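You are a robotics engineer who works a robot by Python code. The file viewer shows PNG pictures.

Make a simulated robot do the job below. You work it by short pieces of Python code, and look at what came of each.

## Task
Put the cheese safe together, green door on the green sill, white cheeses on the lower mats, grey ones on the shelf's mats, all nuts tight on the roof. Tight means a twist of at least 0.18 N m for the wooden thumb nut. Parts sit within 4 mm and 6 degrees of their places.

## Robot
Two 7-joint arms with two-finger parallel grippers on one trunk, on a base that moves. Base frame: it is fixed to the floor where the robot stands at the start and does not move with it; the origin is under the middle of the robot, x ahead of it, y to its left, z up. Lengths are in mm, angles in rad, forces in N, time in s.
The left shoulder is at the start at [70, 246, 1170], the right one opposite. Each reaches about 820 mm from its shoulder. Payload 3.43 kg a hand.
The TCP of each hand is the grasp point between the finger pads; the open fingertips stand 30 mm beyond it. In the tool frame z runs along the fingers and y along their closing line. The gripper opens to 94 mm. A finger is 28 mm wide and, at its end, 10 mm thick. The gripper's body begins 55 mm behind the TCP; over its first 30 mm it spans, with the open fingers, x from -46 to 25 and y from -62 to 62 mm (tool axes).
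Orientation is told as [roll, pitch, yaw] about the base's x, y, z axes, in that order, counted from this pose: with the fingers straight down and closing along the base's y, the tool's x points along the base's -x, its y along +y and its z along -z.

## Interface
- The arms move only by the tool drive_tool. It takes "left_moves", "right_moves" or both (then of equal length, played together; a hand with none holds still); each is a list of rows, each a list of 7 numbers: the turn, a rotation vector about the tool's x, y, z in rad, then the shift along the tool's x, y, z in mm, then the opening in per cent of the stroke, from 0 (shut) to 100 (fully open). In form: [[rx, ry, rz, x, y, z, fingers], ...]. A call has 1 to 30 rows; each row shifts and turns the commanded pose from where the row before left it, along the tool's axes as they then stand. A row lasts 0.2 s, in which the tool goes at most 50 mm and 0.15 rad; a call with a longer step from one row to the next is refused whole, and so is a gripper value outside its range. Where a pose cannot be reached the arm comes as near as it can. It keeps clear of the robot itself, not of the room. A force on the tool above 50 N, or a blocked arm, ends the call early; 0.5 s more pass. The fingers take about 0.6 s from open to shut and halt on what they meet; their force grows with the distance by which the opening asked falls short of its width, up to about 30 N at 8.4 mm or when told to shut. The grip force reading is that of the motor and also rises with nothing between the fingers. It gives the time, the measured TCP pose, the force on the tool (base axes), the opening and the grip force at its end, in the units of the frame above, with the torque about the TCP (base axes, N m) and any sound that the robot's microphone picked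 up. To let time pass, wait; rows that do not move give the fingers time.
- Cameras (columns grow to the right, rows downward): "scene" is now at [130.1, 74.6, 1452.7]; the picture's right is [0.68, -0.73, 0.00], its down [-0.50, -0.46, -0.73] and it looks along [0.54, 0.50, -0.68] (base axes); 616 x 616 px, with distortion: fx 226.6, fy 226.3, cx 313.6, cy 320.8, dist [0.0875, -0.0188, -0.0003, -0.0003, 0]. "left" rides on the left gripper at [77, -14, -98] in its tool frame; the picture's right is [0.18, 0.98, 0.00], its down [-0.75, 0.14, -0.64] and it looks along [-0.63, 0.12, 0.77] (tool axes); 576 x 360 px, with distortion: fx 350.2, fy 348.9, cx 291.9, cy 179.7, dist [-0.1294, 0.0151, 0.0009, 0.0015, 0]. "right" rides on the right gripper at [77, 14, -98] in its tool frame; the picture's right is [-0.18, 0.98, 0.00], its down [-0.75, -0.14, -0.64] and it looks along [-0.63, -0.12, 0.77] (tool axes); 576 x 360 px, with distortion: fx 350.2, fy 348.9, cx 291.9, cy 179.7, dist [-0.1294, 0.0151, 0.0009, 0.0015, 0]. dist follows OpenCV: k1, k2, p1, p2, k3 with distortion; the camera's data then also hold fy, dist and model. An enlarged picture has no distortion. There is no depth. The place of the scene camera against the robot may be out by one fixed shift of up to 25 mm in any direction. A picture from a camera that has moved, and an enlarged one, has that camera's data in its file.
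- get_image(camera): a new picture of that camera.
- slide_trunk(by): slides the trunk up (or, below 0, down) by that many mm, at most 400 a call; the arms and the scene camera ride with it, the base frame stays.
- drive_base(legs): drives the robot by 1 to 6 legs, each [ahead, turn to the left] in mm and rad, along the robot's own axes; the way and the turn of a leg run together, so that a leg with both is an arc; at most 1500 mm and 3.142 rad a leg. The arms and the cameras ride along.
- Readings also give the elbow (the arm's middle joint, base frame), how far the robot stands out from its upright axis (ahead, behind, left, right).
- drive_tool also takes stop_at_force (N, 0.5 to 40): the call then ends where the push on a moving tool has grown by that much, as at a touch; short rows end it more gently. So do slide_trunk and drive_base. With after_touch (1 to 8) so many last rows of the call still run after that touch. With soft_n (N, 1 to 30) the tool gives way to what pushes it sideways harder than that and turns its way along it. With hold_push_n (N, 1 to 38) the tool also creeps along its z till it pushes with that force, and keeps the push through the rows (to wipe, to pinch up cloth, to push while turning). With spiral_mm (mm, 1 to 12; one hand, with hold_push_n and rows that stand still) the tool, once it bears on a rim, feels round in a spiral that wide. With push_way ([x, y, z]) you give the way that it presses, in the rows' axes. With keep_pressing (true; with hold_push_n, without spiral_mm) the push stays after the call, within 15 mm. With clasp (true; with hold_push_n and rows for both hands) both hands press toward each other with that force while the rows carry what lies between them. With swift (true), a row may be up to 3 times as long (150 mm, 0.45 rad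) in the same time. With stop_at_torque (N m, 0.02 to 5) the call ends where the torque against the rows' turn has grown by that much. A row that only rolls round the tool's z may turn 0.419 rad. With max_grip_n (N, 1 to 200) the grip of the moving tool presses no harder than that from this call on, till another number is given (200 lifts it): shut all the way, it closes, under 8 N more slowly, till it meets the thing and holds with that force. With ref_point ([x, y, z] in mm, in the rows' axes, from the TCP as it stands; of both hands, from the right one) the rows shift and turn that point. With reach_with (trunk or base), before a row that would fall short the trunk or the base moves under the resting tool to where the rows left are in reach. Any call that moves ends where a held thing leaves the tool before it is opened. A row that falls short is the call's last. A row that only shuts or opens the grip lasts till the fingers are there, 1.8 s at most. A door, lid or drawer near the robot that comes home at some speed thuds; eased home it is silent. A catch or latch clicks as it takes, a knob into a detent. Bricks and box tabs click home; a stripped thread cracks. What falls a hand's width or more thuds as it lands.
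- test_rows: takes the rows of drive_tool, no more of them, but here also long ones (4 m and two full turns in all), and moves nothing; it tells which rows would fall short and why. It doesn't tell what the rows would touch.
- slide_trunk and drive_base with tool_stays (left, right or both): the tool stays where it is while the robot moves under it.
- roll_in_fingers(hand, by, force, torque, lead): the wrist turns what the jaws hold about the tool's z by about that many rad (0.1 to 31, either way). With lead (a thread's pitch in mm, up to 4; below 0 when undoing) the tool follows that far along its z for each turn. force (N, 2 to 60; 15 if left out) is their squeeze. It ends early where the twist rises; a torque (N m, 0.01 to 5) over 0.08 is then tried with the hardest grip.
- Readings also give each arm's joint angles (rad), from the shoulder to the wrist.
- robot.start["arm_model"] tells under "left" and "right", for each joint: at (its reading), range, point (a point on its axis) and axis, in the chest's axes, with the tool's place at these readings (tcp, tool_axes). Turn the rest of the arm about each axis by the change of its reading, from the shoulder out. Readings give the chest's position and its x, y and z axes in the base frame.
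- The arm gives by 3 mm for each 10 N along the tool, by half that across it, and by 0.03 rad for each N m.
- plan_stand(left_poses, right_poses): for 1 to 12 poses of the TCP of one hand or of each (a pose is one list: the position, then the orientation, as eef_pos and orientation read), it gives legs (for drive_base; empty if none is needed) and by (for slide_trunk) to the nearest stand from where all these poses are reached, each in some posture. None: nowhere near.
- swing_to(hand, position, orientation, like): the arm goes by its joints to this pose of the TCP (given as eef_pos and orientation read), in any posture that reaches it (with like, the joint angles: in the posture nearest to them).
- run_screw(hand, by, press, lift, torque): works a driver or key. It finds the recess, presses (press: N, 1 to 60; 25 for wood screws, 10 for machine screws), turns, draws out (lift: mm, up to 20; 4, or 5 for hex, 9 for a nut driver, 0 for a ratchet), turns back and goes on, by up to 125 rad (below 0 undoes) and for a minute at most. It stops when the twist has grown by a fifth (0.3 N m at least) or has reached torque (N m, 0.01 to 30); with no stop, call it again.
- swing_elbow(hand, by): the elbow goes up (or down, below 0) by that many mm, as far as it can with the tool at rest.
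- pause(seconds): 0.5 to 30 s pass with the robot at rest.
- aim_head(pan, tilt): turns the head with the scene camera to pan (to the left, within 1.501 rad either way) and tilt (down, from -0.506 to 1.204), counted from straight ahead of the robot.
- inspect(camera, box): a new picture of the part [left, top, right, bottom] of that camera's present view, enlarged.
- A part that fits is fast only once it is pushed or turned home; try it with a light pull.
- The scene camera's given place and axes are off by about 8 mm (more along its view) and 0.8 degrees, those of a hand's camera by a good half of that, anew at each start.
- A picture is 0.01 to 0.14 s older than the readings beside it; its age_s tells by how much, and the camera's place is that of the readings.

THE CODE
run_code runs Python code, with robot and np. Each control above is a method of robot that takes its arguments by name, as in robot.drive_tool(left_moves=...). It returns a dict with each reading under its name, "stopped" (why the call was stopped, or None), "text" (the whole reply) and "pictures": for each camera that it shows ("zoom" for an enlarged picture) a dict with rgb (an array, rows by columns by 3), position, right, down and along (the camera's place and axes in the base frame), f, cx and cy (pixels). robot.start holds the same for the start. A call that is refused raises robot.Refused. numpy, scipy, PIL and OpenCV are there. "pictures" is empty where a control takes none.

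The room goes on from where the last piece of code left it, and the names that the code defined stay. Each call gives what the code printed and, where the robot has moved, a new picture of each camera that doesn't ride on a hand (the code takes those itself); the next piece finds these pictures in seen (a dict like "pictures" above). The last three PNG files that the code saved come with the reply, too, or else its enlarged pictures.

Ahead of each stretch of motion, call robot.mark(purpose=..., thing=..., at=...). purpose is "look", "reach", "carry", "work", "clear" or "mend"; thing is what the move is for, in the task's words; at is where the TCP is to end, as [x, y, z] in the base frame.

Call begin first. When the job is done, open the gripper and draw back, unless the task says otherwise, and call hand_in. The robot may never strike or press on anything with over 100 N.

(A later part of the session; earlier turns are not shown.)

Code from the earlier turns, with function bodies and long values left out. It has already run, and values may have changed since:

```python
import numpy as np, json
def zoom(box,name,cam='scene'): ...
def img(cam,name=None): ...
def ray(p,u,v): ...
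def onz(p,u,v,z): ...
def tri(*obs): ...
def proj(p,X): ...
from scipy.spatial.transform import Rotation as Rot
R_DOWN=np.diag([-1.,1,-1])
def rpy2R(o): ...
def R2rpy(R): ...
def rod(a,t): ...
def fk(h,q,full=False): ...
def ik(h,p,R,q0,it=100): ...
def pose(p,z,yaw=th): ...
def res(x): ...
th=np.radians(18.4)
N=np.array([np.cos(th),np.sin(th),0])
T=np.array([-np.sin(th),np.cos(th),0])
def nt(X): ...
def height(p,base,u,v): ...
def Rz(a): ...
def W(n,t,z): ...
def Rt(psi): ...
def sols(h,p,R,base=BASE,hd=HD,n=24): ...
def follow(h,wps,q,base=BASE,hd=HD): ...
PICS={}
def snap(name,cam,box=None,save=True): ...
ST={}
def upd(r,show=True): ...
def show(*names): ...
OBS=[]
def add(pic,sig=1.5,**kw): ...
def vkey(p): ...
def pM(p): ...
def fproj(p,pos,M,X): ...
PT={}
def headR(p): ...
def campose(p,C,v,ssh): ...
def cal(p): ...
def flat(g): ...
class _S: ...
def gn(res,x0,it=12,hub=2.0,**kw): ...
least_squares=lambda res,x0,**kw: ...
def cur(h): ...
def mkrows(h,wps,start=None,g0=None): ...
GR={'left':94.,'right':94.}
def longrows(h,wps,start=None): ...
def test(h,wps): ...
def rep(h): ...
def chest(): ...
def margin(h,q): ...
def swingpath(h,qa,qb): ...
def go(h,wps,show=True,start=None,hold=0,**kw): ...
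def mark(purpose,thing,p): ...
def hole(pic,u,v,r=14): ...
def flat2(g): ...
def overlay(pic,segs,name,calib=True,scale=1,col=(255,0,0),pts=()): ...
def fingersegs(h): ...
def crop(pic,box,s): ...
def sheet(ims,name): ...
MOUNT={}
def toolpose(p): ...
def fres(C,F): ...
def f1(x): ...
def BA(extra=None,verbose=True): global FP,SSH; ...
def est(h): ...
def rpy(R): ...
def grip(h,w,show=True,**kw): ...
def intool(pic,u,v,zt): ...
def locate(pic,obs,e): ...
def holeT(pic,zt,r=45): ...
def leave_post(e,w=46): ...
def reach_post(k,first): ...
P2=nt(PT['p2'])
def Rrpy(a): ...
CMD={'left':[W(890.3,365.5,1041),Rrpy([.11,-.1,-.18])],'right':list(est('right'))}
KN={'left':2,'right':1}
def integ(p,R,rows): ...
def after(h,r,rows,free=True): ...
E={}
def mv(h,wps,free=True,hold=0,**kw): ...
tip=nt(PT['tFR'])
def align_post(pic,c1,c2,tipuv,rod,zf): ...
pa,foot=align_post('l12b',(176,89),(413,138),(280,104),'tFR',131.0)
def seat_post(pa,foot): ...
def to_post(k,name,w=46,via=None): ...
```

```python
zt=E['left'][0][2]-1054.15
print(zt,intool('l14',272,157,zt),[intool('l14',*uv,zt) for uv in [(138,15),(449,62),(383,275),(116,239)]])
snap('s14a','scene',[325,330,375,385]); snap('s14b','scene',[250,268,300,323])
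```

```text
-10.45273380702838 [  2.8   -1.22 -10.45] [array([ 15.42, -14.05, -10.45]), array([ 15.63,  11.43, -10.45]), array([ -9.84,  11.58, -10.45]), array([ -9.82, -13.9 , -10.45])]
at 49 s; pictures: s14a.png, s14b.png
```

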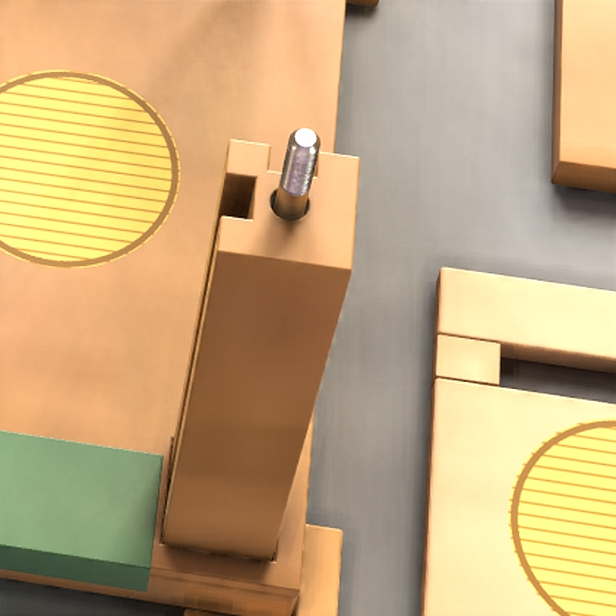

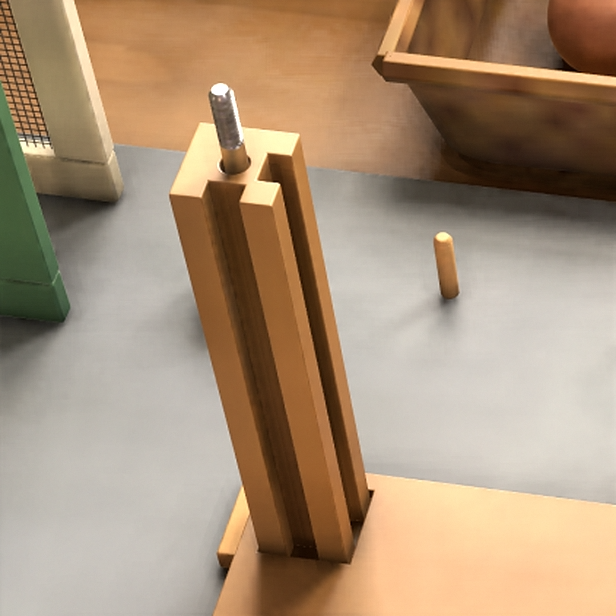

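```python
c=cal(PICS['s14a']); print('FR top',height(c,PT['tFR'],290,205),'tip',height(c,PT['tFR'],306,138))
c=cal(PICS['s14b']); print('BL top',height(c,PT['tBL'],235,165),'tip',height(c,PT['tBL'],220,90))
p=CMD['left'][0]+W(-2.2,-1,-1.5)
mv('left',[(p,Rt(0),42,10),(p,Rt(0),0,10,1)],free=False,hold=2)
zf=145-(1054.15-E['left'][0][2]); print(zf)
tip=nt(PT['tFL'])
mark('carry','front left post',W(tip[0],tip[1],1058))
r=mv('left',[(p+[0,0,42],Rt(0),0,20),(W(700,370,1235),Rt(0),0,45),(W(tip[0]+13,tip[1],1252),Rt(0),0,30)])
snap('l15b','left',[240,0,336,60]); snap('l15c','left',[208,135,352,240])
```

```text
FR top 1072.3653135920397 tip 1097.2867620965758
BL top 1071.8912707882262 tip 1095.9611267247346
left t 49.8 est [ 889.34  296.77 1043.98] [-0.02 -0.47  0.27] cmd [ 888.82  294.89 1040.92] [-0.  0.  0.] w 30.0 gf 30.2 F [ 0.85 -0.28  2.9 ] Tq [ 0.04 -0.07  0.04] q [ 1.88  0.16  0.74  0.85 -0.36 -1.49  1.02]
134.8322804795539
left t 53.0 est [ 618.12  445.36 1252.72] [-0.03  0.08  0.2 ] cmd [ 618.62  445.31 1252.14] [-0.01  0.02  0.04] w 30.0 gf 30.2 F [ 0.54  0.03 -1.1 ] Tq [-0.    0.02  0.02] q [ 2.81  1.13  0.85  2.14 -0.23 -2.12  1.76]
at 53 s; pictures: scene, l15b.png, l15c.png
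```

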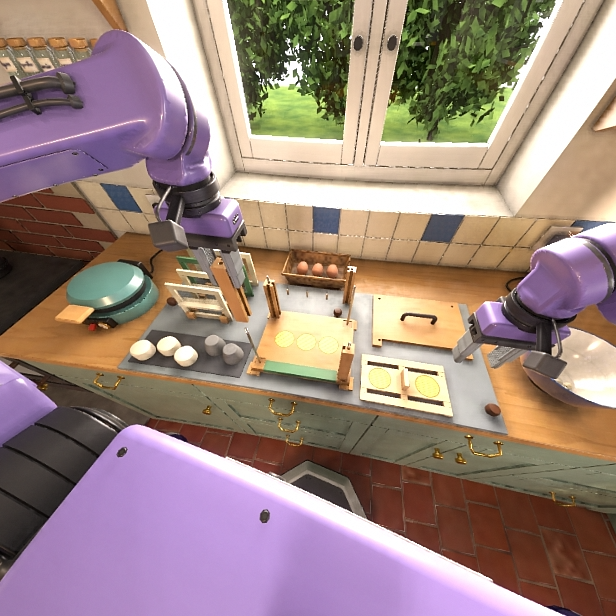

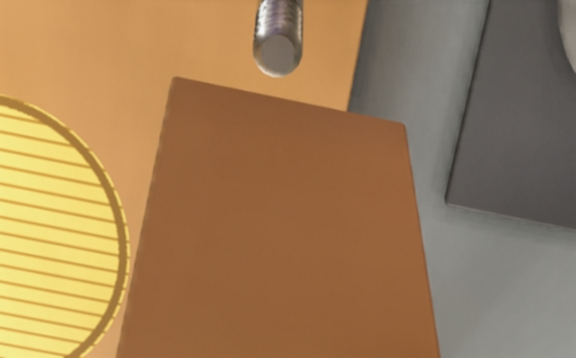

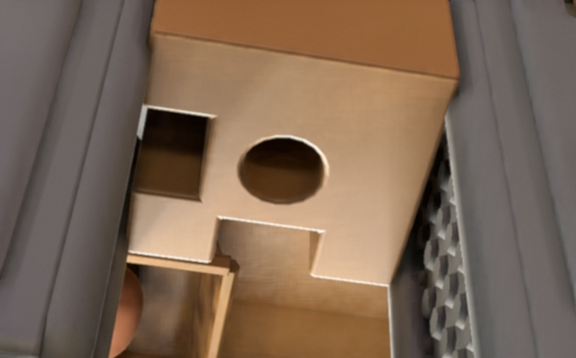

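```python
print(intool('l15c',283,169,zf-145),[intool('l15c',*uv,zf-145) for uv in [(150,32),(459,79)]])
pa,foot=align_post('l15b',(173,77),(406,124),(277.5,53),'tFL',zf-0.5); print(nt(pa))
mark('work','front left post',[pa[0],pa[1],1060])
r=mv('left',[(pa+[0,0,7],Rt(0),0,5),(pa+[0,0,-14],Rt(0),0,5)],free=False,stop_at_force=6)
if not r['stopped'] and seat_post(pa,foot):
    P4=to_post('p4','back right post')
    snap('l16','left',[208,135,352,240])
```

```text
[  1.36  -0.01 -10.17] [array([ 13.77, -12.97, -10.17]), array([ 13.9 ,  12.76, -10.17])]
foot [  0.24  -0.13 134.33] width 25.807152234544002 tip seen [ 605.59  443.59 1095.32] fit [ 605.74  445.3  1095.3 ]
[ 605.91  444.58 1229.64]
left t 55.5 est [ 605.96  443.71 1216.79] [0.14 0.09 0.2 ] cmd [ 605.91  444.58 1215.64] [0. 0. 0.] w 30.0 gf 29.9 F [-0.44  0.25 -0.4 ] Tq [0.04 0.01 0.  ] q [ 2.66  1.23  0.95  2.25 -0.33 -2.11  1.84]
left t 57.6 est [ 606.8   444.01 1072.06] [-0.04  0.06  0.2 ] cmd [ 605.91  444.58 1069.83] [0. 0. 0.] w 30.0 gf 29.3 F [-3.39  4.08  0.9 ] Tq [ 0.02  0.05 -0.03] q [ 2.33  1.32  0.84  2.39 -0.91 -1.75  1.7 ]
left t 59.1 est [ 606.59  442.5  1065.64] [-0.08  0.01  0.19] cmd [ 605.91  444.58 1065.63] [0. 0. 0.] w 30.0 gf 29.8 F [0.92 0.54 0.1 ] Tq [-0.01 -0.04  0.01] q [ 2.32  1.33  0.83  2.4  -0.93 -1.73  1.7 ]
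   ["stopped in row 5 (left hand): the force on the tool changed by as much as was asked; the commanded pose now lies on the row's line, as far along as the tool got"]
seat dz 4.805551313246497
at 59 s; pictures: scene
```

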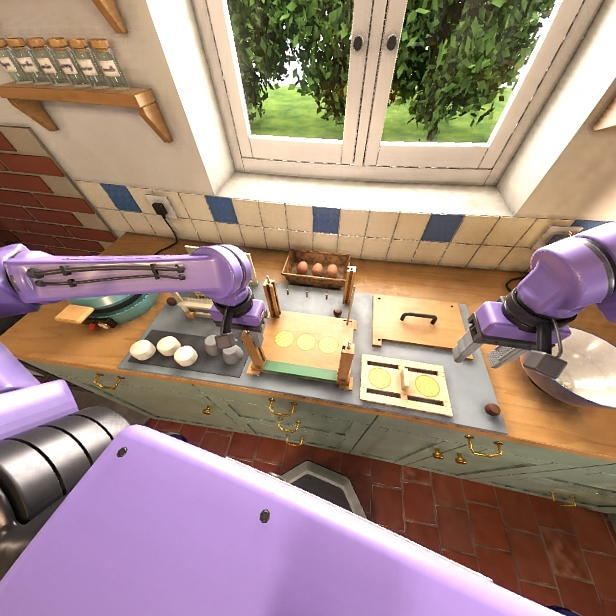

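```python
snap('s17','scene',[238,345,274,381]); snap('l17','left',[240,0,336,60]); snap('l17c','left',[208,135,352,240])
```

```text
at 59 s; pictures: s17.png, l17.png, l17c.png
```

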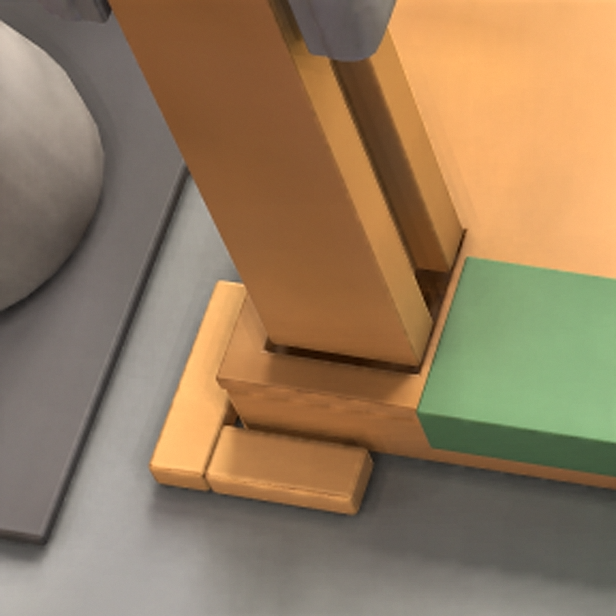

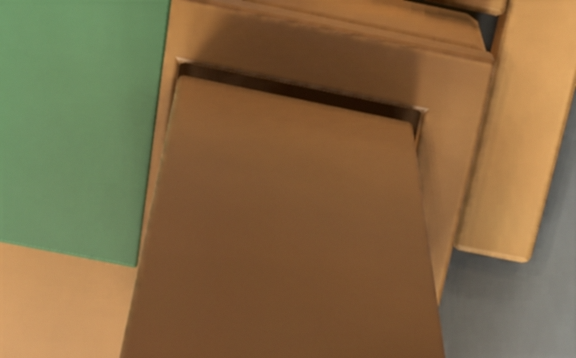

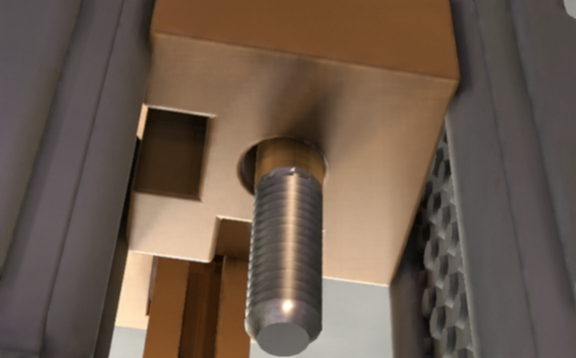

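```python
p=CMD['left'][0]+W(-1.6,0.6,0)
r=mv('left',[(p+[0,0,0.5],Rt(0),0,1,2),([p[0],p[1],1055],Rt(0),0,2)],free=False,stop_at_force=8)
snap('s18','scene',[238,345,274,381]); snap('l18','left',[240,0,336,60])
```

```text
left t 61.1 est [ 606.14  444.85 1062.04] [-0.07  0.04  0.2 ] cmd [ 604.31  445.18 1062.05] [0. 0. 0.] w 30.0 gf 30.1 F [2.94 0.29 1.4 ] Tq [-0.01 -0.08  0.  ] q [ 2.32  1.33  0.81  2.4  -0.95 -1.73  1.7 ]
   ["stopped in row 7 (left hand): the force on the tool changed by as much as was asked; the commanded pose now lies on the row's line, as far along as the tool got"]
at 61 s; pictures: scene, s18.png, l18.png
```

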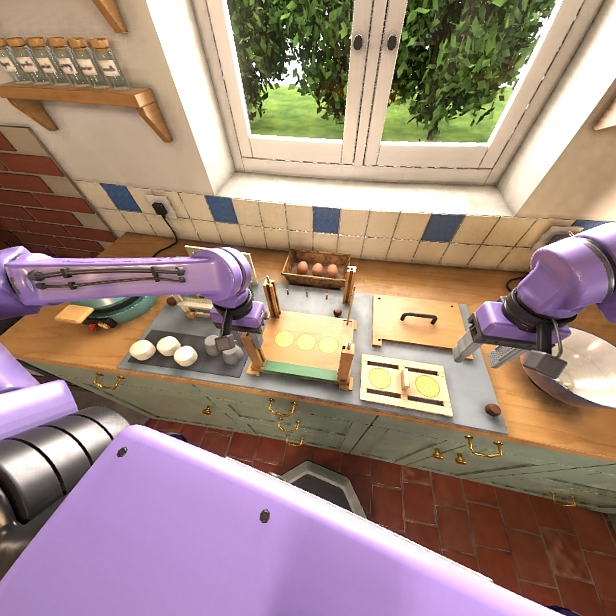

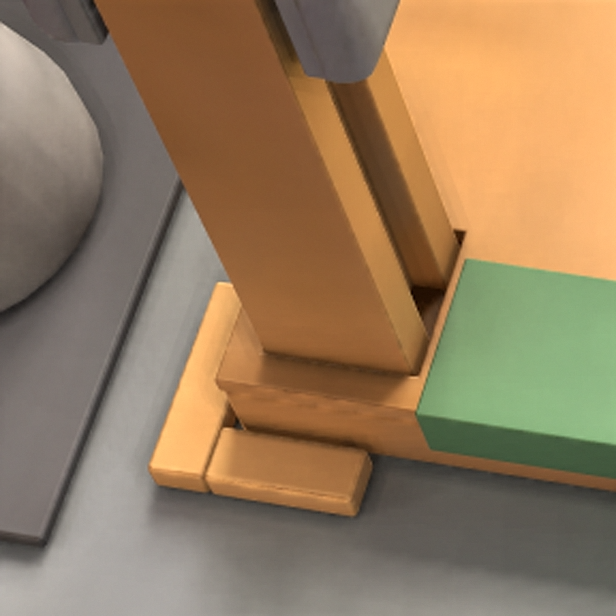

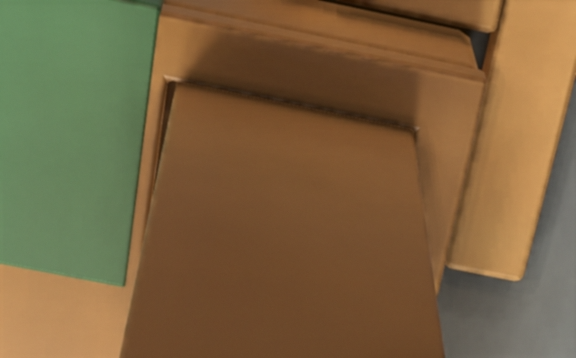

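```python
P4=to_post('p4','back right post')
snap('l19','left',[208,135,352,240]); snap('s19','scene',[228,318,278,373])
```

```text
left t 65.4 est [ 890.7   222.04 1044.02] [-0.06  0.05  0.17] cmd [ 890.76  225.07 1042.4 ] [-0.01  0.01  0.03] w 46.0 gf 0.1 F [-0.57 -0.44  0.  ] Tq [ 0.03  0.01 -0.01] q [ 1.67 -0.06  1.05  0.43 -0.51 -1.74  1.13]
at 65 s; pictures: scene, l19.png, s19.png
```

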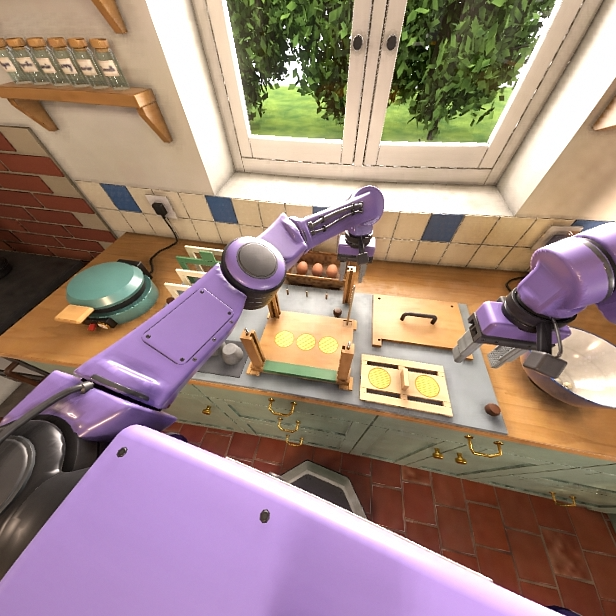

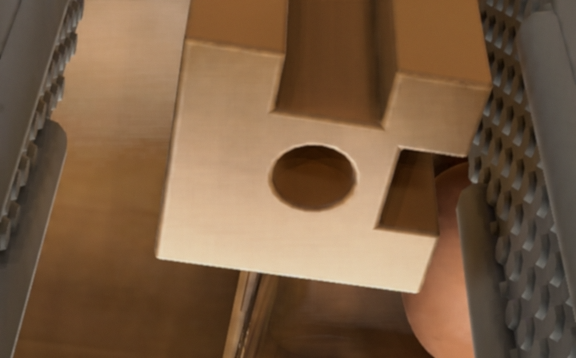

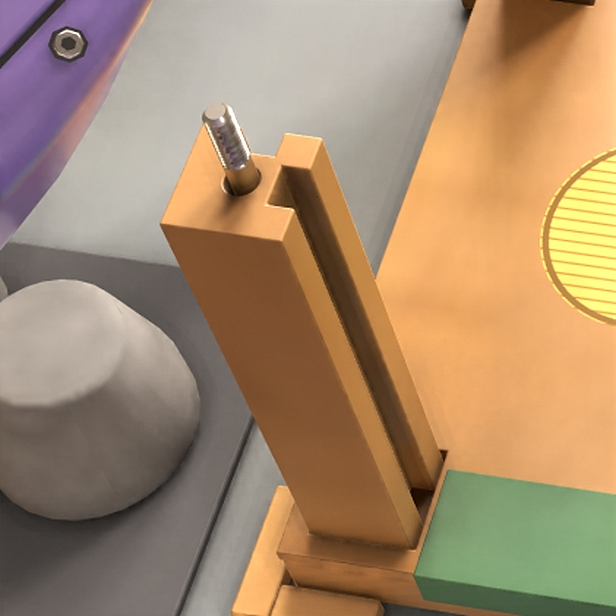

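```python
c=cal(PICS['s19']); print('FL top',height(c,PT['tFL'],240,182),'tip',height(c,PT['tFL'],216,111))
zt=E['left'][0][2]-1054.15; hT=intool('l19',313,177,zt); print(hT,[intool('l19',*uv,zt) for uv in [(186,39),(491,88)]])
p=CMD['left'][0]+W(-hT[0]+0.3,hT[1],-1)
mv('left',[(p,Rt(0),42,10),(p,Rt(0),0,10,1)],free=False,hold=2)
zf=145-(1054.15-E['left'][0][2]); print(zf)
tip=nt(PT['tBR'])
mark('carry','back right post',W(tip[0],tip[1],1060))
r=mv('left',[(p+[0,0,42],Rt(0),0,20),(W(832,220,1238),Rt(0),0,45),(W(tip[0]+13,tip[1],1252),Rt(0),0,25)])
snap('l20b','left',[240,0,336,60]); snap('l20c','left',[208,135,352,240])
```

```text
FL top 1071.0854582752122 tip 1095.5676801575257
[  0.9    2.78 -10.13] [array([ 13.61, -10.04, -10.13]), array([ 13.47,  15.66, -10.13])]
left t 66.5 est [ 890.1   226.09 1042.72] [-0.27 -0.08 -0.17] cmd [ 890.16  227.85 1041.4 ] [-0.  0.  0.] w 29.6 gf 30.1 F [ 0.57 -0.82  2.4 ] Tq [-0.12  0.02  0.  ] q [ 1.69 -0.02  1.04  0.51 -0.53 -1.71  1.13]
133.56599940832666
left t 68.9 est [ 789.49  217.43 1252.79] [-0.11 -0.11 -0.29] cmd [ 789.21  215.94 1252.16] [-0.02 -0.02 -0.06] w 29.6 gf 30.3 F [ 0.63 -0.63 -0.4 ] Tq [-0.    0.03  0.  ] q [ 2.17  0.21  1.17  1.07 -0.27 -2.01  1.59]
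at 69 s; pictures: scene, l20b.png, l20c.png
```

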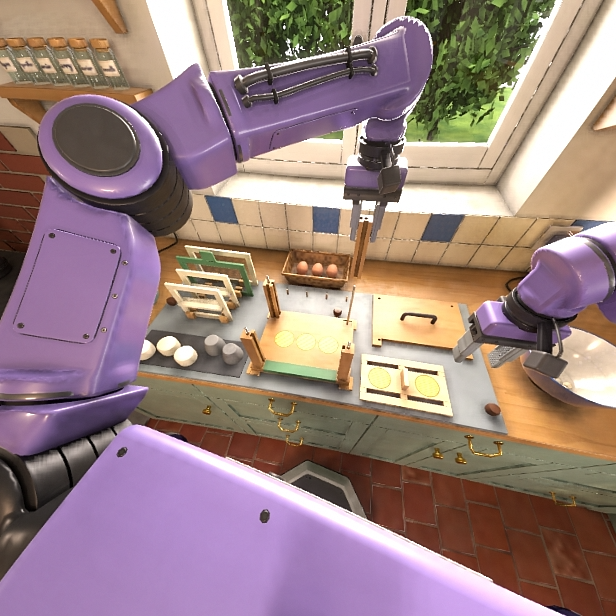

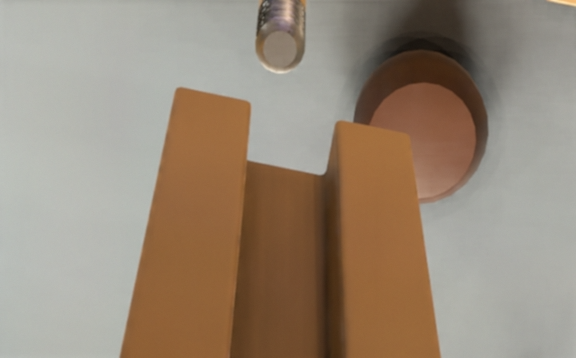

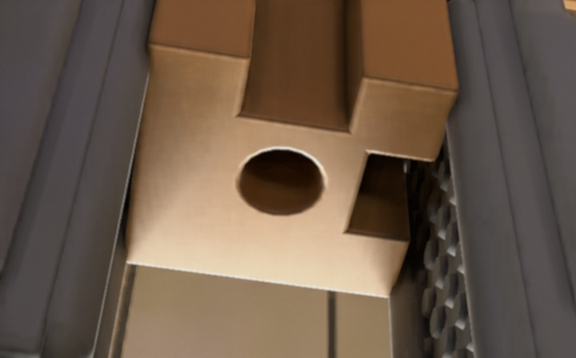

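```python
print(intool('l20c',282,181,zf-145),[intool('l20c',*uv,zf-145) for uv in [(149,43),(458,91)]])
pa,foot=align_post('l20b',(175,87),(410,134),(280,48),'tBR',zf-0.3); print(nt(pa))
print('nut2',nt(E['left'][0]+E['left'][1]@intool('l20b',421,140,E['left'][0][2]-933.8)))
mark('work','back right post',[pa[0],pa[1],1060])
r=mv('left',[(pa+[0,0,7],Rt(0),0,5),(pa+[0,0,-14],Rt(0),0,5)],free=False,stop_at_force=6)
if not r['stopped']: print(seat_post(pa,foot))
snap('s21','scene',[325,295,365,335]); snap('l21','left',[240,0,336,60]); snap('l21f','left')
```

```text
[  1.05  -0.01 -11.43] [array([ 13.59, -12.89, -11.43]), array([ 13.58,  12.65, -11.43])]
foot [ -0.42   0.33 133.27] width 25.986461926337963 tip seen [ 776.86  215.72 1095.35] fit [ 776.14  215.56 1095.37]
[ 776.07  215.31 1228.63]
nut2 [825.5  251.15 933.8 ]
left t 71.4 est [ 775.48  214.52 1214.77] [-0.2  -0.06 -0.28] cmd [ 776.07  215.31 1214.63] [ 0.  0. -0.] w 29.6 gf 29.8 F [ 0.35  0.1  -0.9 ] Tq [0.03 0.02 0.01] q [ 2.16  0.26  1.14  1.23 -0.36 -1.87  1.59]
left t 73.5 est [ 775.86  215.63 1069.92] [-0.19 -0.06 -0.29] cmd [ 776.07  215.31 1068.77] [ 0.  0. -0.] w 29.6 gf 29.6 F [5.15 0.92 1.4 ] Tq [-0.03  0.04 -0.01] q [ 1.94  0.3   1.09  1.37 -0.69 -1.54  1.54]
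left t 75.2 est [ 776.51  214.64 1060.78] [-0.08 -0.09 -0.22] cmd [ 776.07  215.31 1060.82] [ 0.  0. -0.] w 29.6 gf 29.8 F [ 0.98 -0.22  0.4 ] Tq [-0.03 -0.08 -0.02] q [ 1.93  0.29  1.07  1.36 -0.69 -1.52  1.53]
   ["stopped in row 5 (left hand): the force on the tool changed by as much as was asked; the commanded pose now lies on the row's line, as far along as the tool got"]
seat dz 1.0174759618055305
True
at 75 s; pictures: scene, s21.png, l21.png, l21f.png
```

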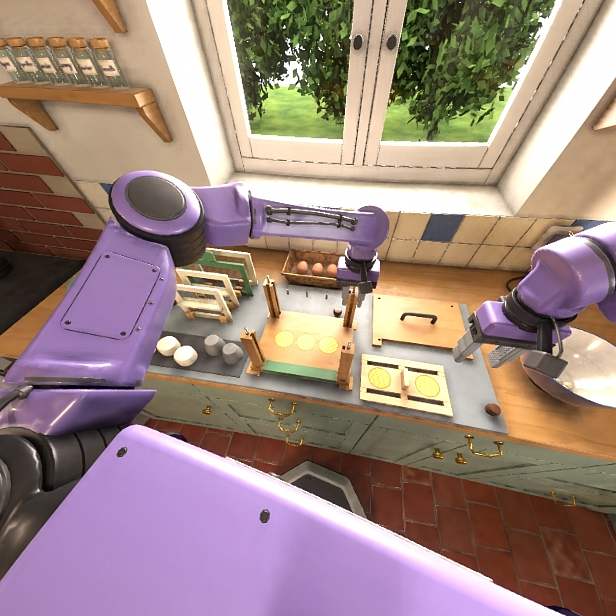

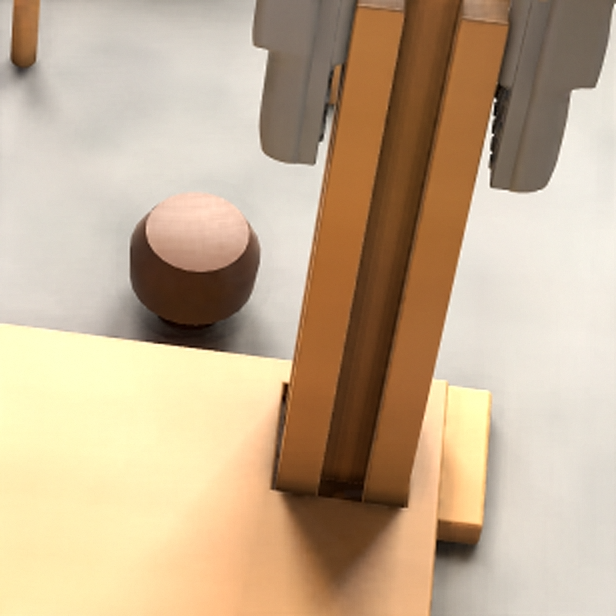

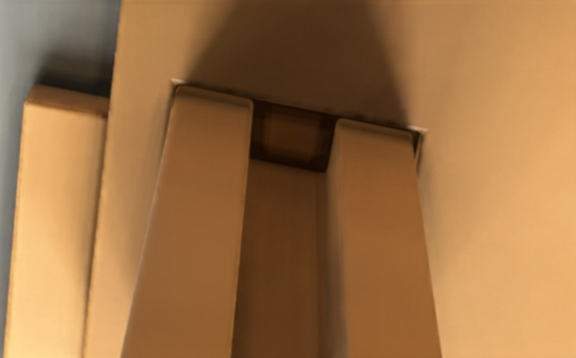

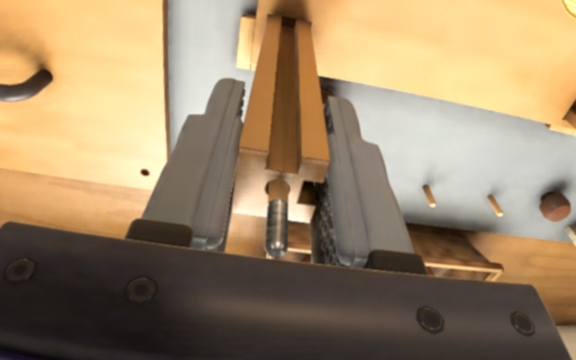

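```python
c=cal(PICS['l20b']); dist=(W(825.5,251,924)-c['position'])@c['along']; print('nut dia',132/c['f']*dist, 'top',108/c['f']*(dist-9))
for nm,a,b in [('crate FL',('l5',319,112),('sB',138,232)),('crate BL',('l5',287,236),('sB',176,84))]:
    X,e_=tri((cal(PICS[a[0]]),*a[1:]),(cal(PICS[b[0]]),*b[1:])); print(nm,nt(X),e_)
X,e_=tri((cal(PICS['l5']),319,112),(cal(PICS['s8p']),218,42)); print(nt(X),e_)
def boxpts(lo,hi,s=6):
    ax=[np.linspace(a,b,max(2,int(np.ceil((b-a)/s))+1)) for a,b in zip(lo,hi)]
    G=np.stack(np.meshgrid(*ax,indexing='ij'),-1).reshape(-1,3)
    on=np.zeros(len(G),bool)
    for i in range(3): on|=(G[:,i]==lo[i])|(G[:,i]==hi[i])
    return G[on]
def gripper_pts(h,w):
    P_=[]
    for s in(-1,1):
        for (z0,z1,th_) in((10,30,10.5),(-55,10,17)):
            y=sorted([s*w/2,s*(w/2+th_)]); P_.append(boxpts((-14,y[0],z0),(14,y[1],z1),4))
    P_.append(boxpts((-46,-62,-112),(28,62,-55)))
    a=np.linspace(0,2*np.pi,40); P_+= [np.stack([48*np.cos(a),48*np.sin(a),z+0*a],1) for z in np.arange(-220,-110,8)]
    t,M=MOUNT[h]; P_.append(boxpts((-22,-22,-28),(22,22,6))@M.T+t)
    return np.concatenate(P_)
def sdf(P_,lo,hi):
    lo=np.array(lo);hi=np.array(hi); d=np.maximum(lo-P_,P_-hi); return (np.linalg.norm(np.maximum(d,0),axis=1)+np.minimum(d.max(1),0)).min()
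NT=np.stack([N,T,[0,0,1]],1)
def clear(h,p,R,w,obst):
    G=(gripper_pts(h,w)@R.T+p)@NT
    return {k:round(float(sdf(G,*v)),1) for k,v in obst.items()}
OB={'base':((586,195,900),(795,466,931.5)),'crate':((925,200,900),(1060,460,975))}
for k in('FL','FR','BL','BR'):
    a=nt(PT['t'+k]); OB['post'+k]=((a[0]-13,a[1]-13,926),(a[0]+13,a[1]+13,1071.5)); OB['rod'+k]=((a[0]-3,a[1]-3,1071),(a[0]+3,a[1]+3,1095.4))
for i,t_ in enumerate((435.6,365.6,295.8,225.8)): OB[f'peg{i}']=((887,t_-3,900),(894,t_+3,937))
def Rl(psi,lean): return Rt(psi)@Rot.from_euler('y',np.radians(lean)).as_matrix()
BASE,HD=chest(); qn=np.array(ST['left_joint angles'])
out=[]
for psi in range(-180,181,15):
    for lean in range(-30,31,5):
        R=Rl(psi,lean); p=W(825.5,251,925)-R@np.array([0,0,22.])
        cl=clear('left',p,R,36,OB); k=min(cl,key=cl.get)
        wr=np.linalg.norm(p-190*R[:,2]-(BASE+Rz(HD)@[70,246,0]))
        if cl[k]>2.5: out.append((psi,lean,cl[k],k,cl['postBR'],round(wr)))
for o in out: print(o)
```

```text
nut dia 27.07562102047582 top 21.64222300322975
crate FL [953.6  465.64 944.21] [7.1, 7.1]
crate BL [1124.22  477.1   927.34] [1.8, 1.8]
[944.72 467.64 958.47] [2.1, 2.1]
(-180, -20, 13.1, 'crate', 19.5, 630)
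(-180, -15, 11.9, 'postBR', 11.9, 613)
(-180, -10, 4.4, 'postBR', 4.4, 596)
(-165, -20, 7.8, 'base', 24.2, 622)
(-165, -15, 8.1, 'base', 16.6, 606)
(-165, -10, 8.5, 'base', 9.3, 591)
(-150, -15, 2.7, 'base', 18.3, 597)
(-150, -10, 3.1, 'base', 10.9, 585)
(-150, -5, 3.6, 'base', 4.0, 573)
(0, 30, 7.7, 'postBR', 7.7, 664)
(15, 30, 4.2, 'crate', 10.7, 652)
(165, -20, 5.7, 'postBR', 5.7, 635)
(180, -20, 13.1, 'crate', 19.5, 630)
(180, -15, 11.9, 'postBR', 11.9, 613)
(180, -10, 4.4, 'postBR', 4.4, 596)
at 75 s; pictures: none, as the robot has not moved
```

```python
OB['crate']=((935,200,900),(1100,470,962))
def pathclear(h,wps,w,obst,start=None):
    p,R=CMD[h] if start is None else start; out=[]
    for wp in wps:
        p1=np.array(wp[0],float); R1=wp[1]; rv=Rot.from_matrix(R.T@R1).as_rotvec(); best=(1e9,)
        for s in np.linspace(0,1,9)[1:]:
            cl=clear(h,p+(p1-p)*s,R@Rot.from_rotvec(rv*s).as_matrix(),w,obst); k=min(cl,key=cl.get)
            if cl[k]<best[0]: best=(cl[k],k,round(s,2))
        out.append(best); p,R=p1,R1
    print(out)
Rn=Rl(-167,-13); pg=W(825.5,251,925)-Rn@np.array([0,0,21.]); ph=pg-Rn@np.array([0,0,45.])+W(4,0,0)
p=CMD['left'][0].copy()
wp=[(p,Rt(0),46,10,2),([p[0],p[1],1142],Rt(0),46,30),(W(835,262,1142),Rl(-167,-6),40,30),(ph,Rn,40,30)]
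pathclear('left',wp[1:]+[(pg,Rn)],40,OB)
Rs=Rl(-90,-13); ps_=W(878,400,925)-Rs@np.array([0,0,21.])
wp2=[(pg+W(3,0,35),Rn),(W(868,330,985),Rl(-135,-13)),(ps_+[0,0,35],Rs),(ps_,Rs)]
pathclear('left',wp2,40,OB,(pg,Rn))
test('left',[(np.array(w[0]),w[1]) for w in wp[1:]+[(pg,Rn)]+wp2]); print(len(mkrows('left',wp,CMD['left'])))
```

```text
[(6.8, 'postBR', np.float64(0.12)), (17.2, 'rodBR', np.float64(0.25)), (24.9, 'postBR', np.float64(0.88)), (8.4, 'base', np.float64(1.0))]
[(8.7, 'base', np.float64(0.12)), (15.2, 'peg2', np.float64(0.75)), (13.4, 'peg1', np.float64(0.5)), (15.6, 'peg0', np.float64(1.0))]
every row is in reach
32
at 75 s; pictures: scene
```

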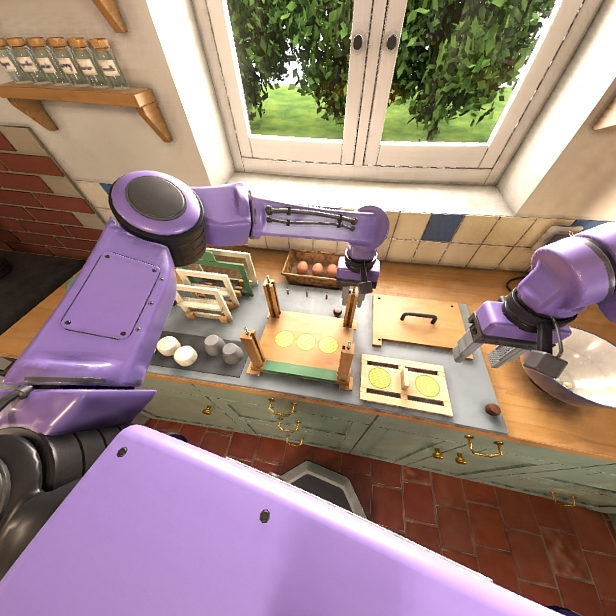

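```python
mark('clear','back right post',[p[0],p[1],1142])
mv('left',wp[:2])
mark('reach','thumb nut behind the base',pg)
mv('left',wp[2:])
snap('l22','left'); snap('s22','scene',[300,265,380,345])
```

```text
left t 76.8 est [ 776.78  212.64 1145.03] [-0.18 -0.19 -0.29] cmd [ 776.22  214.78 1142.61] [-0.04 -0.04 -0.06] w 45.5 gf 0.0 F [-1.42  0.47 -0.9 ] Tq [-0.01  0.03 -0.01] q [ 2.06  0.28  1.12  1.32 -0.52 -1.7   1.56]
left t 82.9 est [843.47 251.62 990.91] [  -0.15  -13.07 -166.98] cmd [843.87 253.8  989.63] [  -0.03  -13.01 -167.  ] w 41.1 gf 0.2 F [ 0.44 -0.25  0.3 ] Tq [ 0.01 -0.   -0.06] q [ 1.38  0.16  1.77  0.7  -0.95 -2.06 -1.53]
at 83 s; pictures: scene, l22.png, s22.png
```

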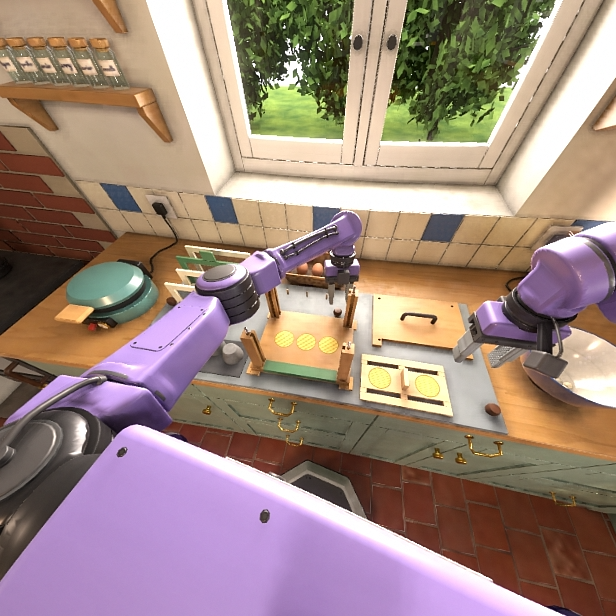

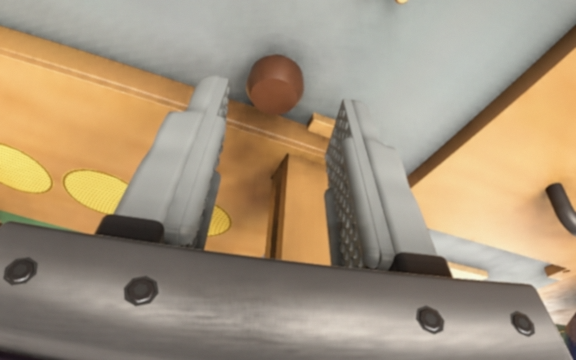

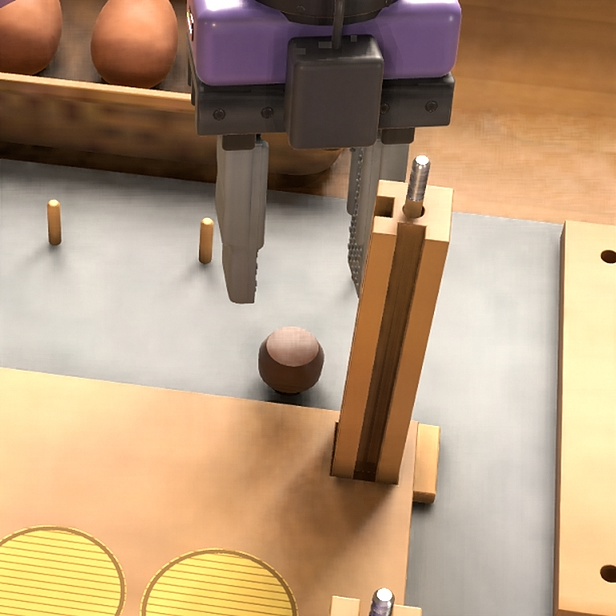

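```python
print('elbow',nt(np.array(ST['left_elbow'])))
def links(h,q):
    B,H=chest(); p,R,ps,_=fk(h,q,True); return np.array([nt(B+Rz(H)@x) for x in ps])
def armclear(h,q):
    Ls=links(h,q); G=np.concatenate([np.linspace(Ls[i],Ls[i+1],12) for i in(1,2,3,4)])
    d={k:round(float(sdf(G,*v))) for k,v in OB.items() if k[:3] in('rod','pos','pan')}; k=min(d,key=d.get); return k,d[k]
q=np.array(ST['left_joint angles']); print(links('left',q),armclear('left',q))
B,H=chest(); q2,_,_=ik('left',Rz(-H)@(pg-B),Rz(-H)@Rn,q); print(q2,links('left',q2)[3:6],armclear('left',q2))
snap('l22z','left',[226,40,326,125])
```

```text
elbow [ 606.91  449.51 1195.9 ]
[[ 311.6   408.74 1248.3 ]
 [ 322.67  477.15 1248.31]
 [ 407.92  477.44 1231.8 ]
 [ 608.01  449.05 1198.05]
 [ 708.94  403.94 1186.28]
 [ 885.14  260.54 1176.88]
 [ 872.91  257.93 1123.32]] ('rodFL', 102)
[ 1.3   0.19  1.75  0.76 -1.03 -1.95 -1.57] [[ 603.83  459.25 1175.06]
 [ 702.    410.93 1155.37]
 [ 871.73  261.68 1130.6 ]] ('rodFL', 77)
at 83 s; pictures: l22z.png
```

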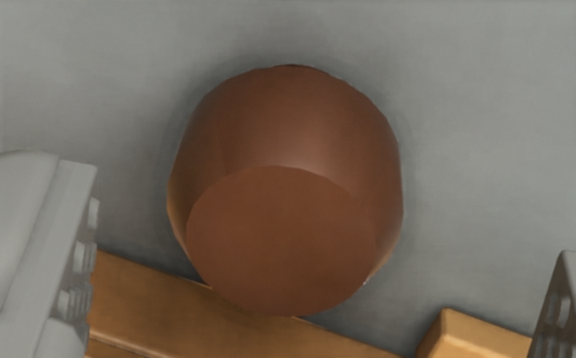

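```python
e=E['left']; c=cal(PICS['l22z']); X=onz(c,281.5,240,933.8); print('nut top',nt(X))
r=robot.swing_elbow(hand='left',by=100); upd(r,False); print(nt(np.array(ST['left_elbow'])),ST['left_joint angles'],r['stopped'])
e2=est('left'); print(nt(e2[0]),rpy(e2[1]))
snap('l23z','left',[226,40,326,125])
```

```text
nut top [824.98 250.49 933.8 ]
[ 596.71  385.56 1289.1 ] [1.829, -0.14, 0.208, 0.7, 0.422, -1.576, -2.068] None
[843.46 251.32 991.72] [  -0.13  -12.96 -166.92]
at 85 s; pictures: scene, l23z.png
```

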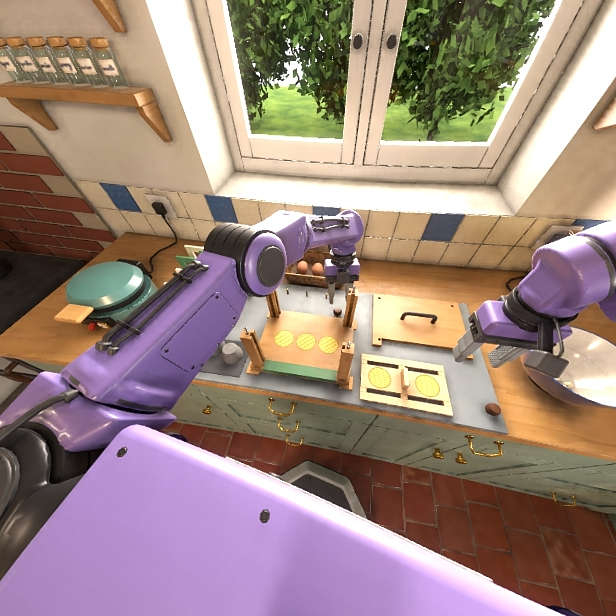

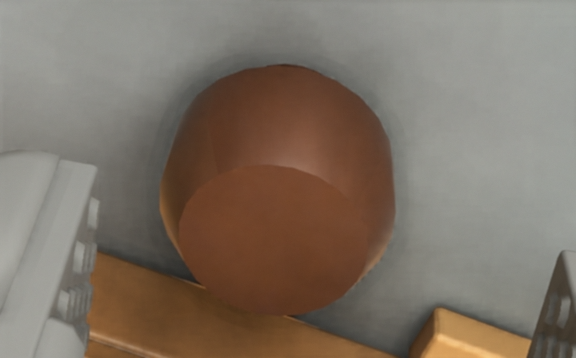

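```python
pg2=pg+W(0,1.3,-0.8)
r=mv('left',[(pg2,Rn,38,5)],stop_at_force=8)
print('elbow',nt(np.array(ST['left_elbow'])))
if not r['stopped']:
    snap('l24','left',[200,90,360,190])
    grip('left',0)
    snap('l25','left',[200,90,360,190])
```

```text
left t 87.8 est [829.9  253.7  945.42] [  -0.17  -12.99 -166.97] cmd [830.06 253.43 944.81] [  -0.03  -13.   -166.99] w 37.9 gf 0.1 F [-0.41  0.66  0.2 ] Tq [0.   0.   0.04] q [ 1.79 -0.14  0.19  0.79  0.37 -1.42 -2.13]
elbow [ 597.4   384.49 1281.9 ]
left t 88.4 ntz [829.53 253.2  945.7 ] rpy deg [  -0.23  -13.06 -166.91] w 27.2 gf 30.1 F [ 0.76 -0.25  0.2 ] Tq [ 0.01 -0.01 -0.01] q [ 1.79 -0.14  0.19  0.78  0.37 -1.42 -2.13] stop: None
at 88 s; pictures: scene, l24.png, l25.png
```

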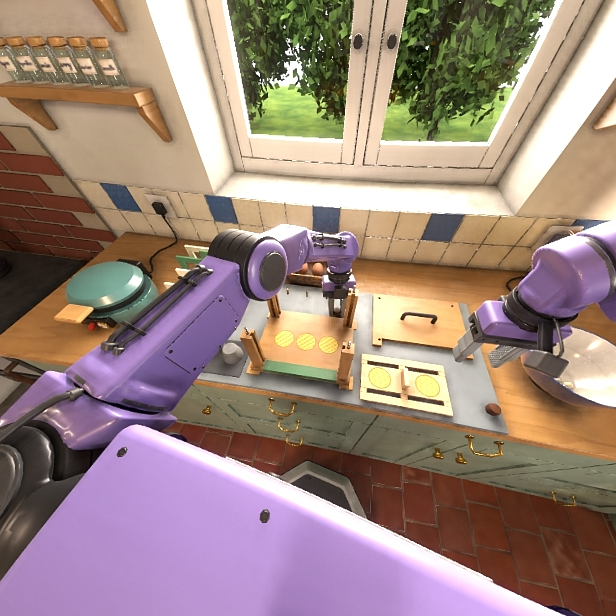

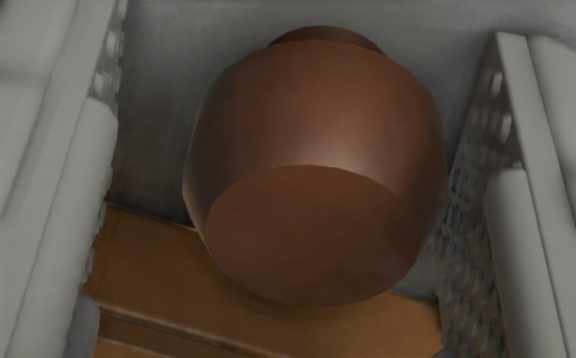

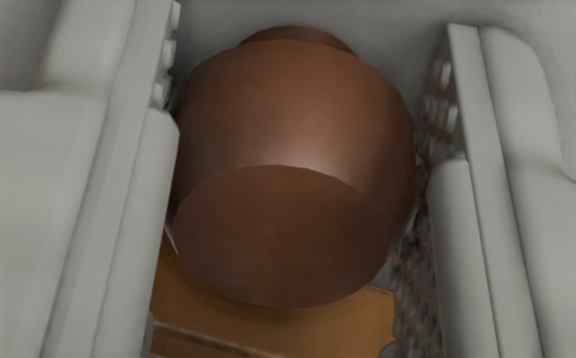

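```python
p=CMD['left'][0].copy(); ps_=W(878,400,924.4)-Rs@np.array([0,0,21.])
wp=[(p+W(4,0,42),Rn,0,20),(W(868,335,990),Rl(-132,-13),0,30),(ps_+[0,0,38],Rs,0,30),(ps_+[0,0,8],Rs,0,12)]
pathclear('left',wp,28,OB); r=test('left',[(w[0],w[1]) for w in wp])
assert 'every row' in r['text']
mark('carry','thumb nut, to a spot where it stays in reach',ps_)
mv('left',wp); print('elbow',nt(np.array(ST['left_elbow'])))
r=mv('left',[(ps_-[0,0,6],Rs,0,2.5)],free=False,stop_at_force=3)
snap('l26','left')
```

```text
[(10.2, 'base', np.float64(0.12)), (20.9, 'peg2', np.float64(0.75)), (17.1, 'peg1', np.float64(0.5)), (15.7, 'peg1', np.float64(0.75))]
every row is in reach
left t 92.4 est [877.61 404.75 953.07] [ -0.21 -13.11 -89.92] cmd [877.92 404.73 952.9 ] [ -0.04 -13.02 -89.98] w 27.2 gf 30.2 F [0.25 0.44 0.4 ] Tq [0.01 0.01 0.  ] q [ 1.96  0.09 -0.07  1.07  0.61 -1.05 -1.44]
elbow [ 600.24  456.68 1329.4 ]
left t 94.0 est [877.69 405.36 944.53] [ -0.26 -13.11 -89.91] cmd [877.97 404.73 944.48] [ -0.02 -13.01 -89.99] w 27.2 gf 29.9 F [ 0.16 -0.16 -0.2 ] Tq [-0.   -0.04 -0.02] q [ 1.94  0.09 -0.06  1.06  0.61 -1.04 -1.45]
   ["stopped in row 6 (left hand): the force on the tool changed by as much as was asked; the commanded pose now lies on the row's line, as far along as the tool got"]
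at 94 s; pictures: scene, l26.png
```

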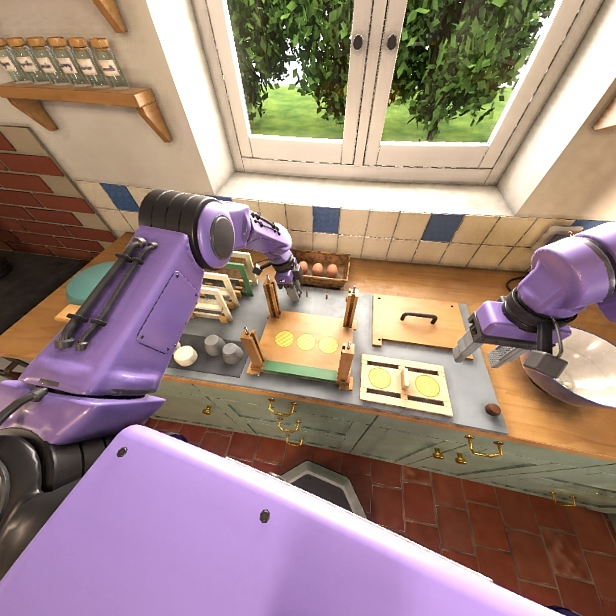

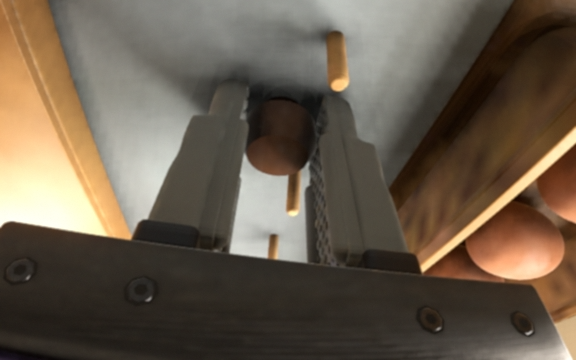

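```python
for n in sorted(PT):
    if n[0] in 'dk' or n[:2] in('s1','s2'): print(n,nt(PT[n]))
def onplane(p,u,v,nrm,d0):
    o,d=ray(p,u,v); return o+d*(d0-o@nrm)/(d@nrm)
nd=np.mean([nt(PT[k])[0] for k in('dFL','dFR')])
c=cal(PICS['sC']); print('tab sC',[nt(onplane(c,*uv,N,nd)) for uv in [(235,124),(305,131),(324,182),(254,174)]])
c=cal(PICS['l4c']); print('tab l4c',[nt(onplane(c,*uv,N,nd)) for uv in [(327,238),(388,246),(411,272),(346,264)]])
c=cal(PICS['sC']); print('door bottom',nt(onplane(c,543,385,N,nd)),'ledge',[nt(onplane(c,*uv,N,nt(PT['s1FL'])[0])) for uv in [(119,418),(366,453)]])
```

```text
dBL [ 863.95  768.22 1048.18]
dBR [ 864.48  553.31 1048.13]
dFL [ 857.57  767.74 1047.5 ]
dFR [ 861.1   553.85 1045.76]
kBL [ 918.03  767.87 1048.46]
kBR [ 918.73  553.79 1048.99]
kFL [ 912.32  768.08 1047.4 ]
kFR [ 914.86  553.1  1046.36]
s1BL [ 751.33  740.92 1045.38]
s1BR [ 749.33  584.15 1048.03]
s1FL [ 742.65  738.52 1047.21]
s1FR [ 743.59  584.61 1047.21]
s2BL [ 808.18  737.88 1048.46]
s2BR [ 809.43  583.92 1047.77]
s2FL [ 802.03  737.55 1047.68]
s2FR [ 804.45  584.42 1046.96]
tab sC [array([ 859.34,  680.11, 1078.36]), array([ 859.34,  642.4 , 1078.73]), array([ 859.34,  644.07, 1046.7 ]), array([ 859.34,  682.93, 1046.79])]
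tab l4c [array([ 859.34,  640.53, 1050.65]), array([ 859.34,  684.15, 1046.83]), array([ 859.34,  683.25, 1075.6 ]), array([ 859.34,  639.49, 1079.33])]
door bottom [859.34 556.82 908.14] ledge [array([742.65, 730.42, 976.25]), array([742.65, 595.6 , 974.67])]
at 94 s; pictures: none, as the robot has not moved
```

```python
OBS=[o for o in OBS if not(o[1]=='l5' and o[0] in('kFR','dFR','kBR'))]
OB['pan_s1']=((730,584,909),(750,739,1048)); OB['pan_s2']=((789,584,909),(809,738,1048)); OB['pan_d']=((857,553,909),(865,768,1048)); OB['pan_tab']=((857,640,1048),(865,683,1079)); OB['pan_k']=((912,553,909),(919,768,1048))
p=CMD['left'][0].copy()
wp=[(p,Rs,38,10,2),(p+W(0,6,50),Rs,38,18),(W(872,450,1110),Rl(-90,-4),36,40),(W(862,630,1128),Rt(-90),34,45),(W(861,660.7,1120),Rt(-90),34,20)]
pathclear('left',wp[1:],38,OB)
mark('reach','green door',W(861,660.7,1062))
mv('left',wp); print('elbow',nt(np.array(ST['left_elbow'])))
snap('l27','left'); snap('l27z','left',[190,0,382,200]); snap('s27','scene',[285,275,325,315])
```

```text
[(11.7, 'pan_d', np.float64(0.5)), (25.7, 'postBL', np.float64(0.25)), (23.6, 'pan_tab', np.float64(1.0)), (18.6, 'pan_tab', np.float64(1.0))]
left t 98.1 est [ 861.7   660.88 1119.51] [ -0.06  -0.01 -89.83] cmd [ 861.14  660.74 1119.9 ] [ -0.01  -0.   -89.97] w 34.2 gf 0.1 F [ 0.03  0.09 -0.1 ] Tq [-0.06  0.02  0.  ] q [ 2.29  0.35 -0.36  1.03  0.46 -1.43 -1.51]
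elbow [ 558.28  548.21 1403.1 ]
at 98 s; pictures: scene, l27.png, l27z.png, s27.png
```

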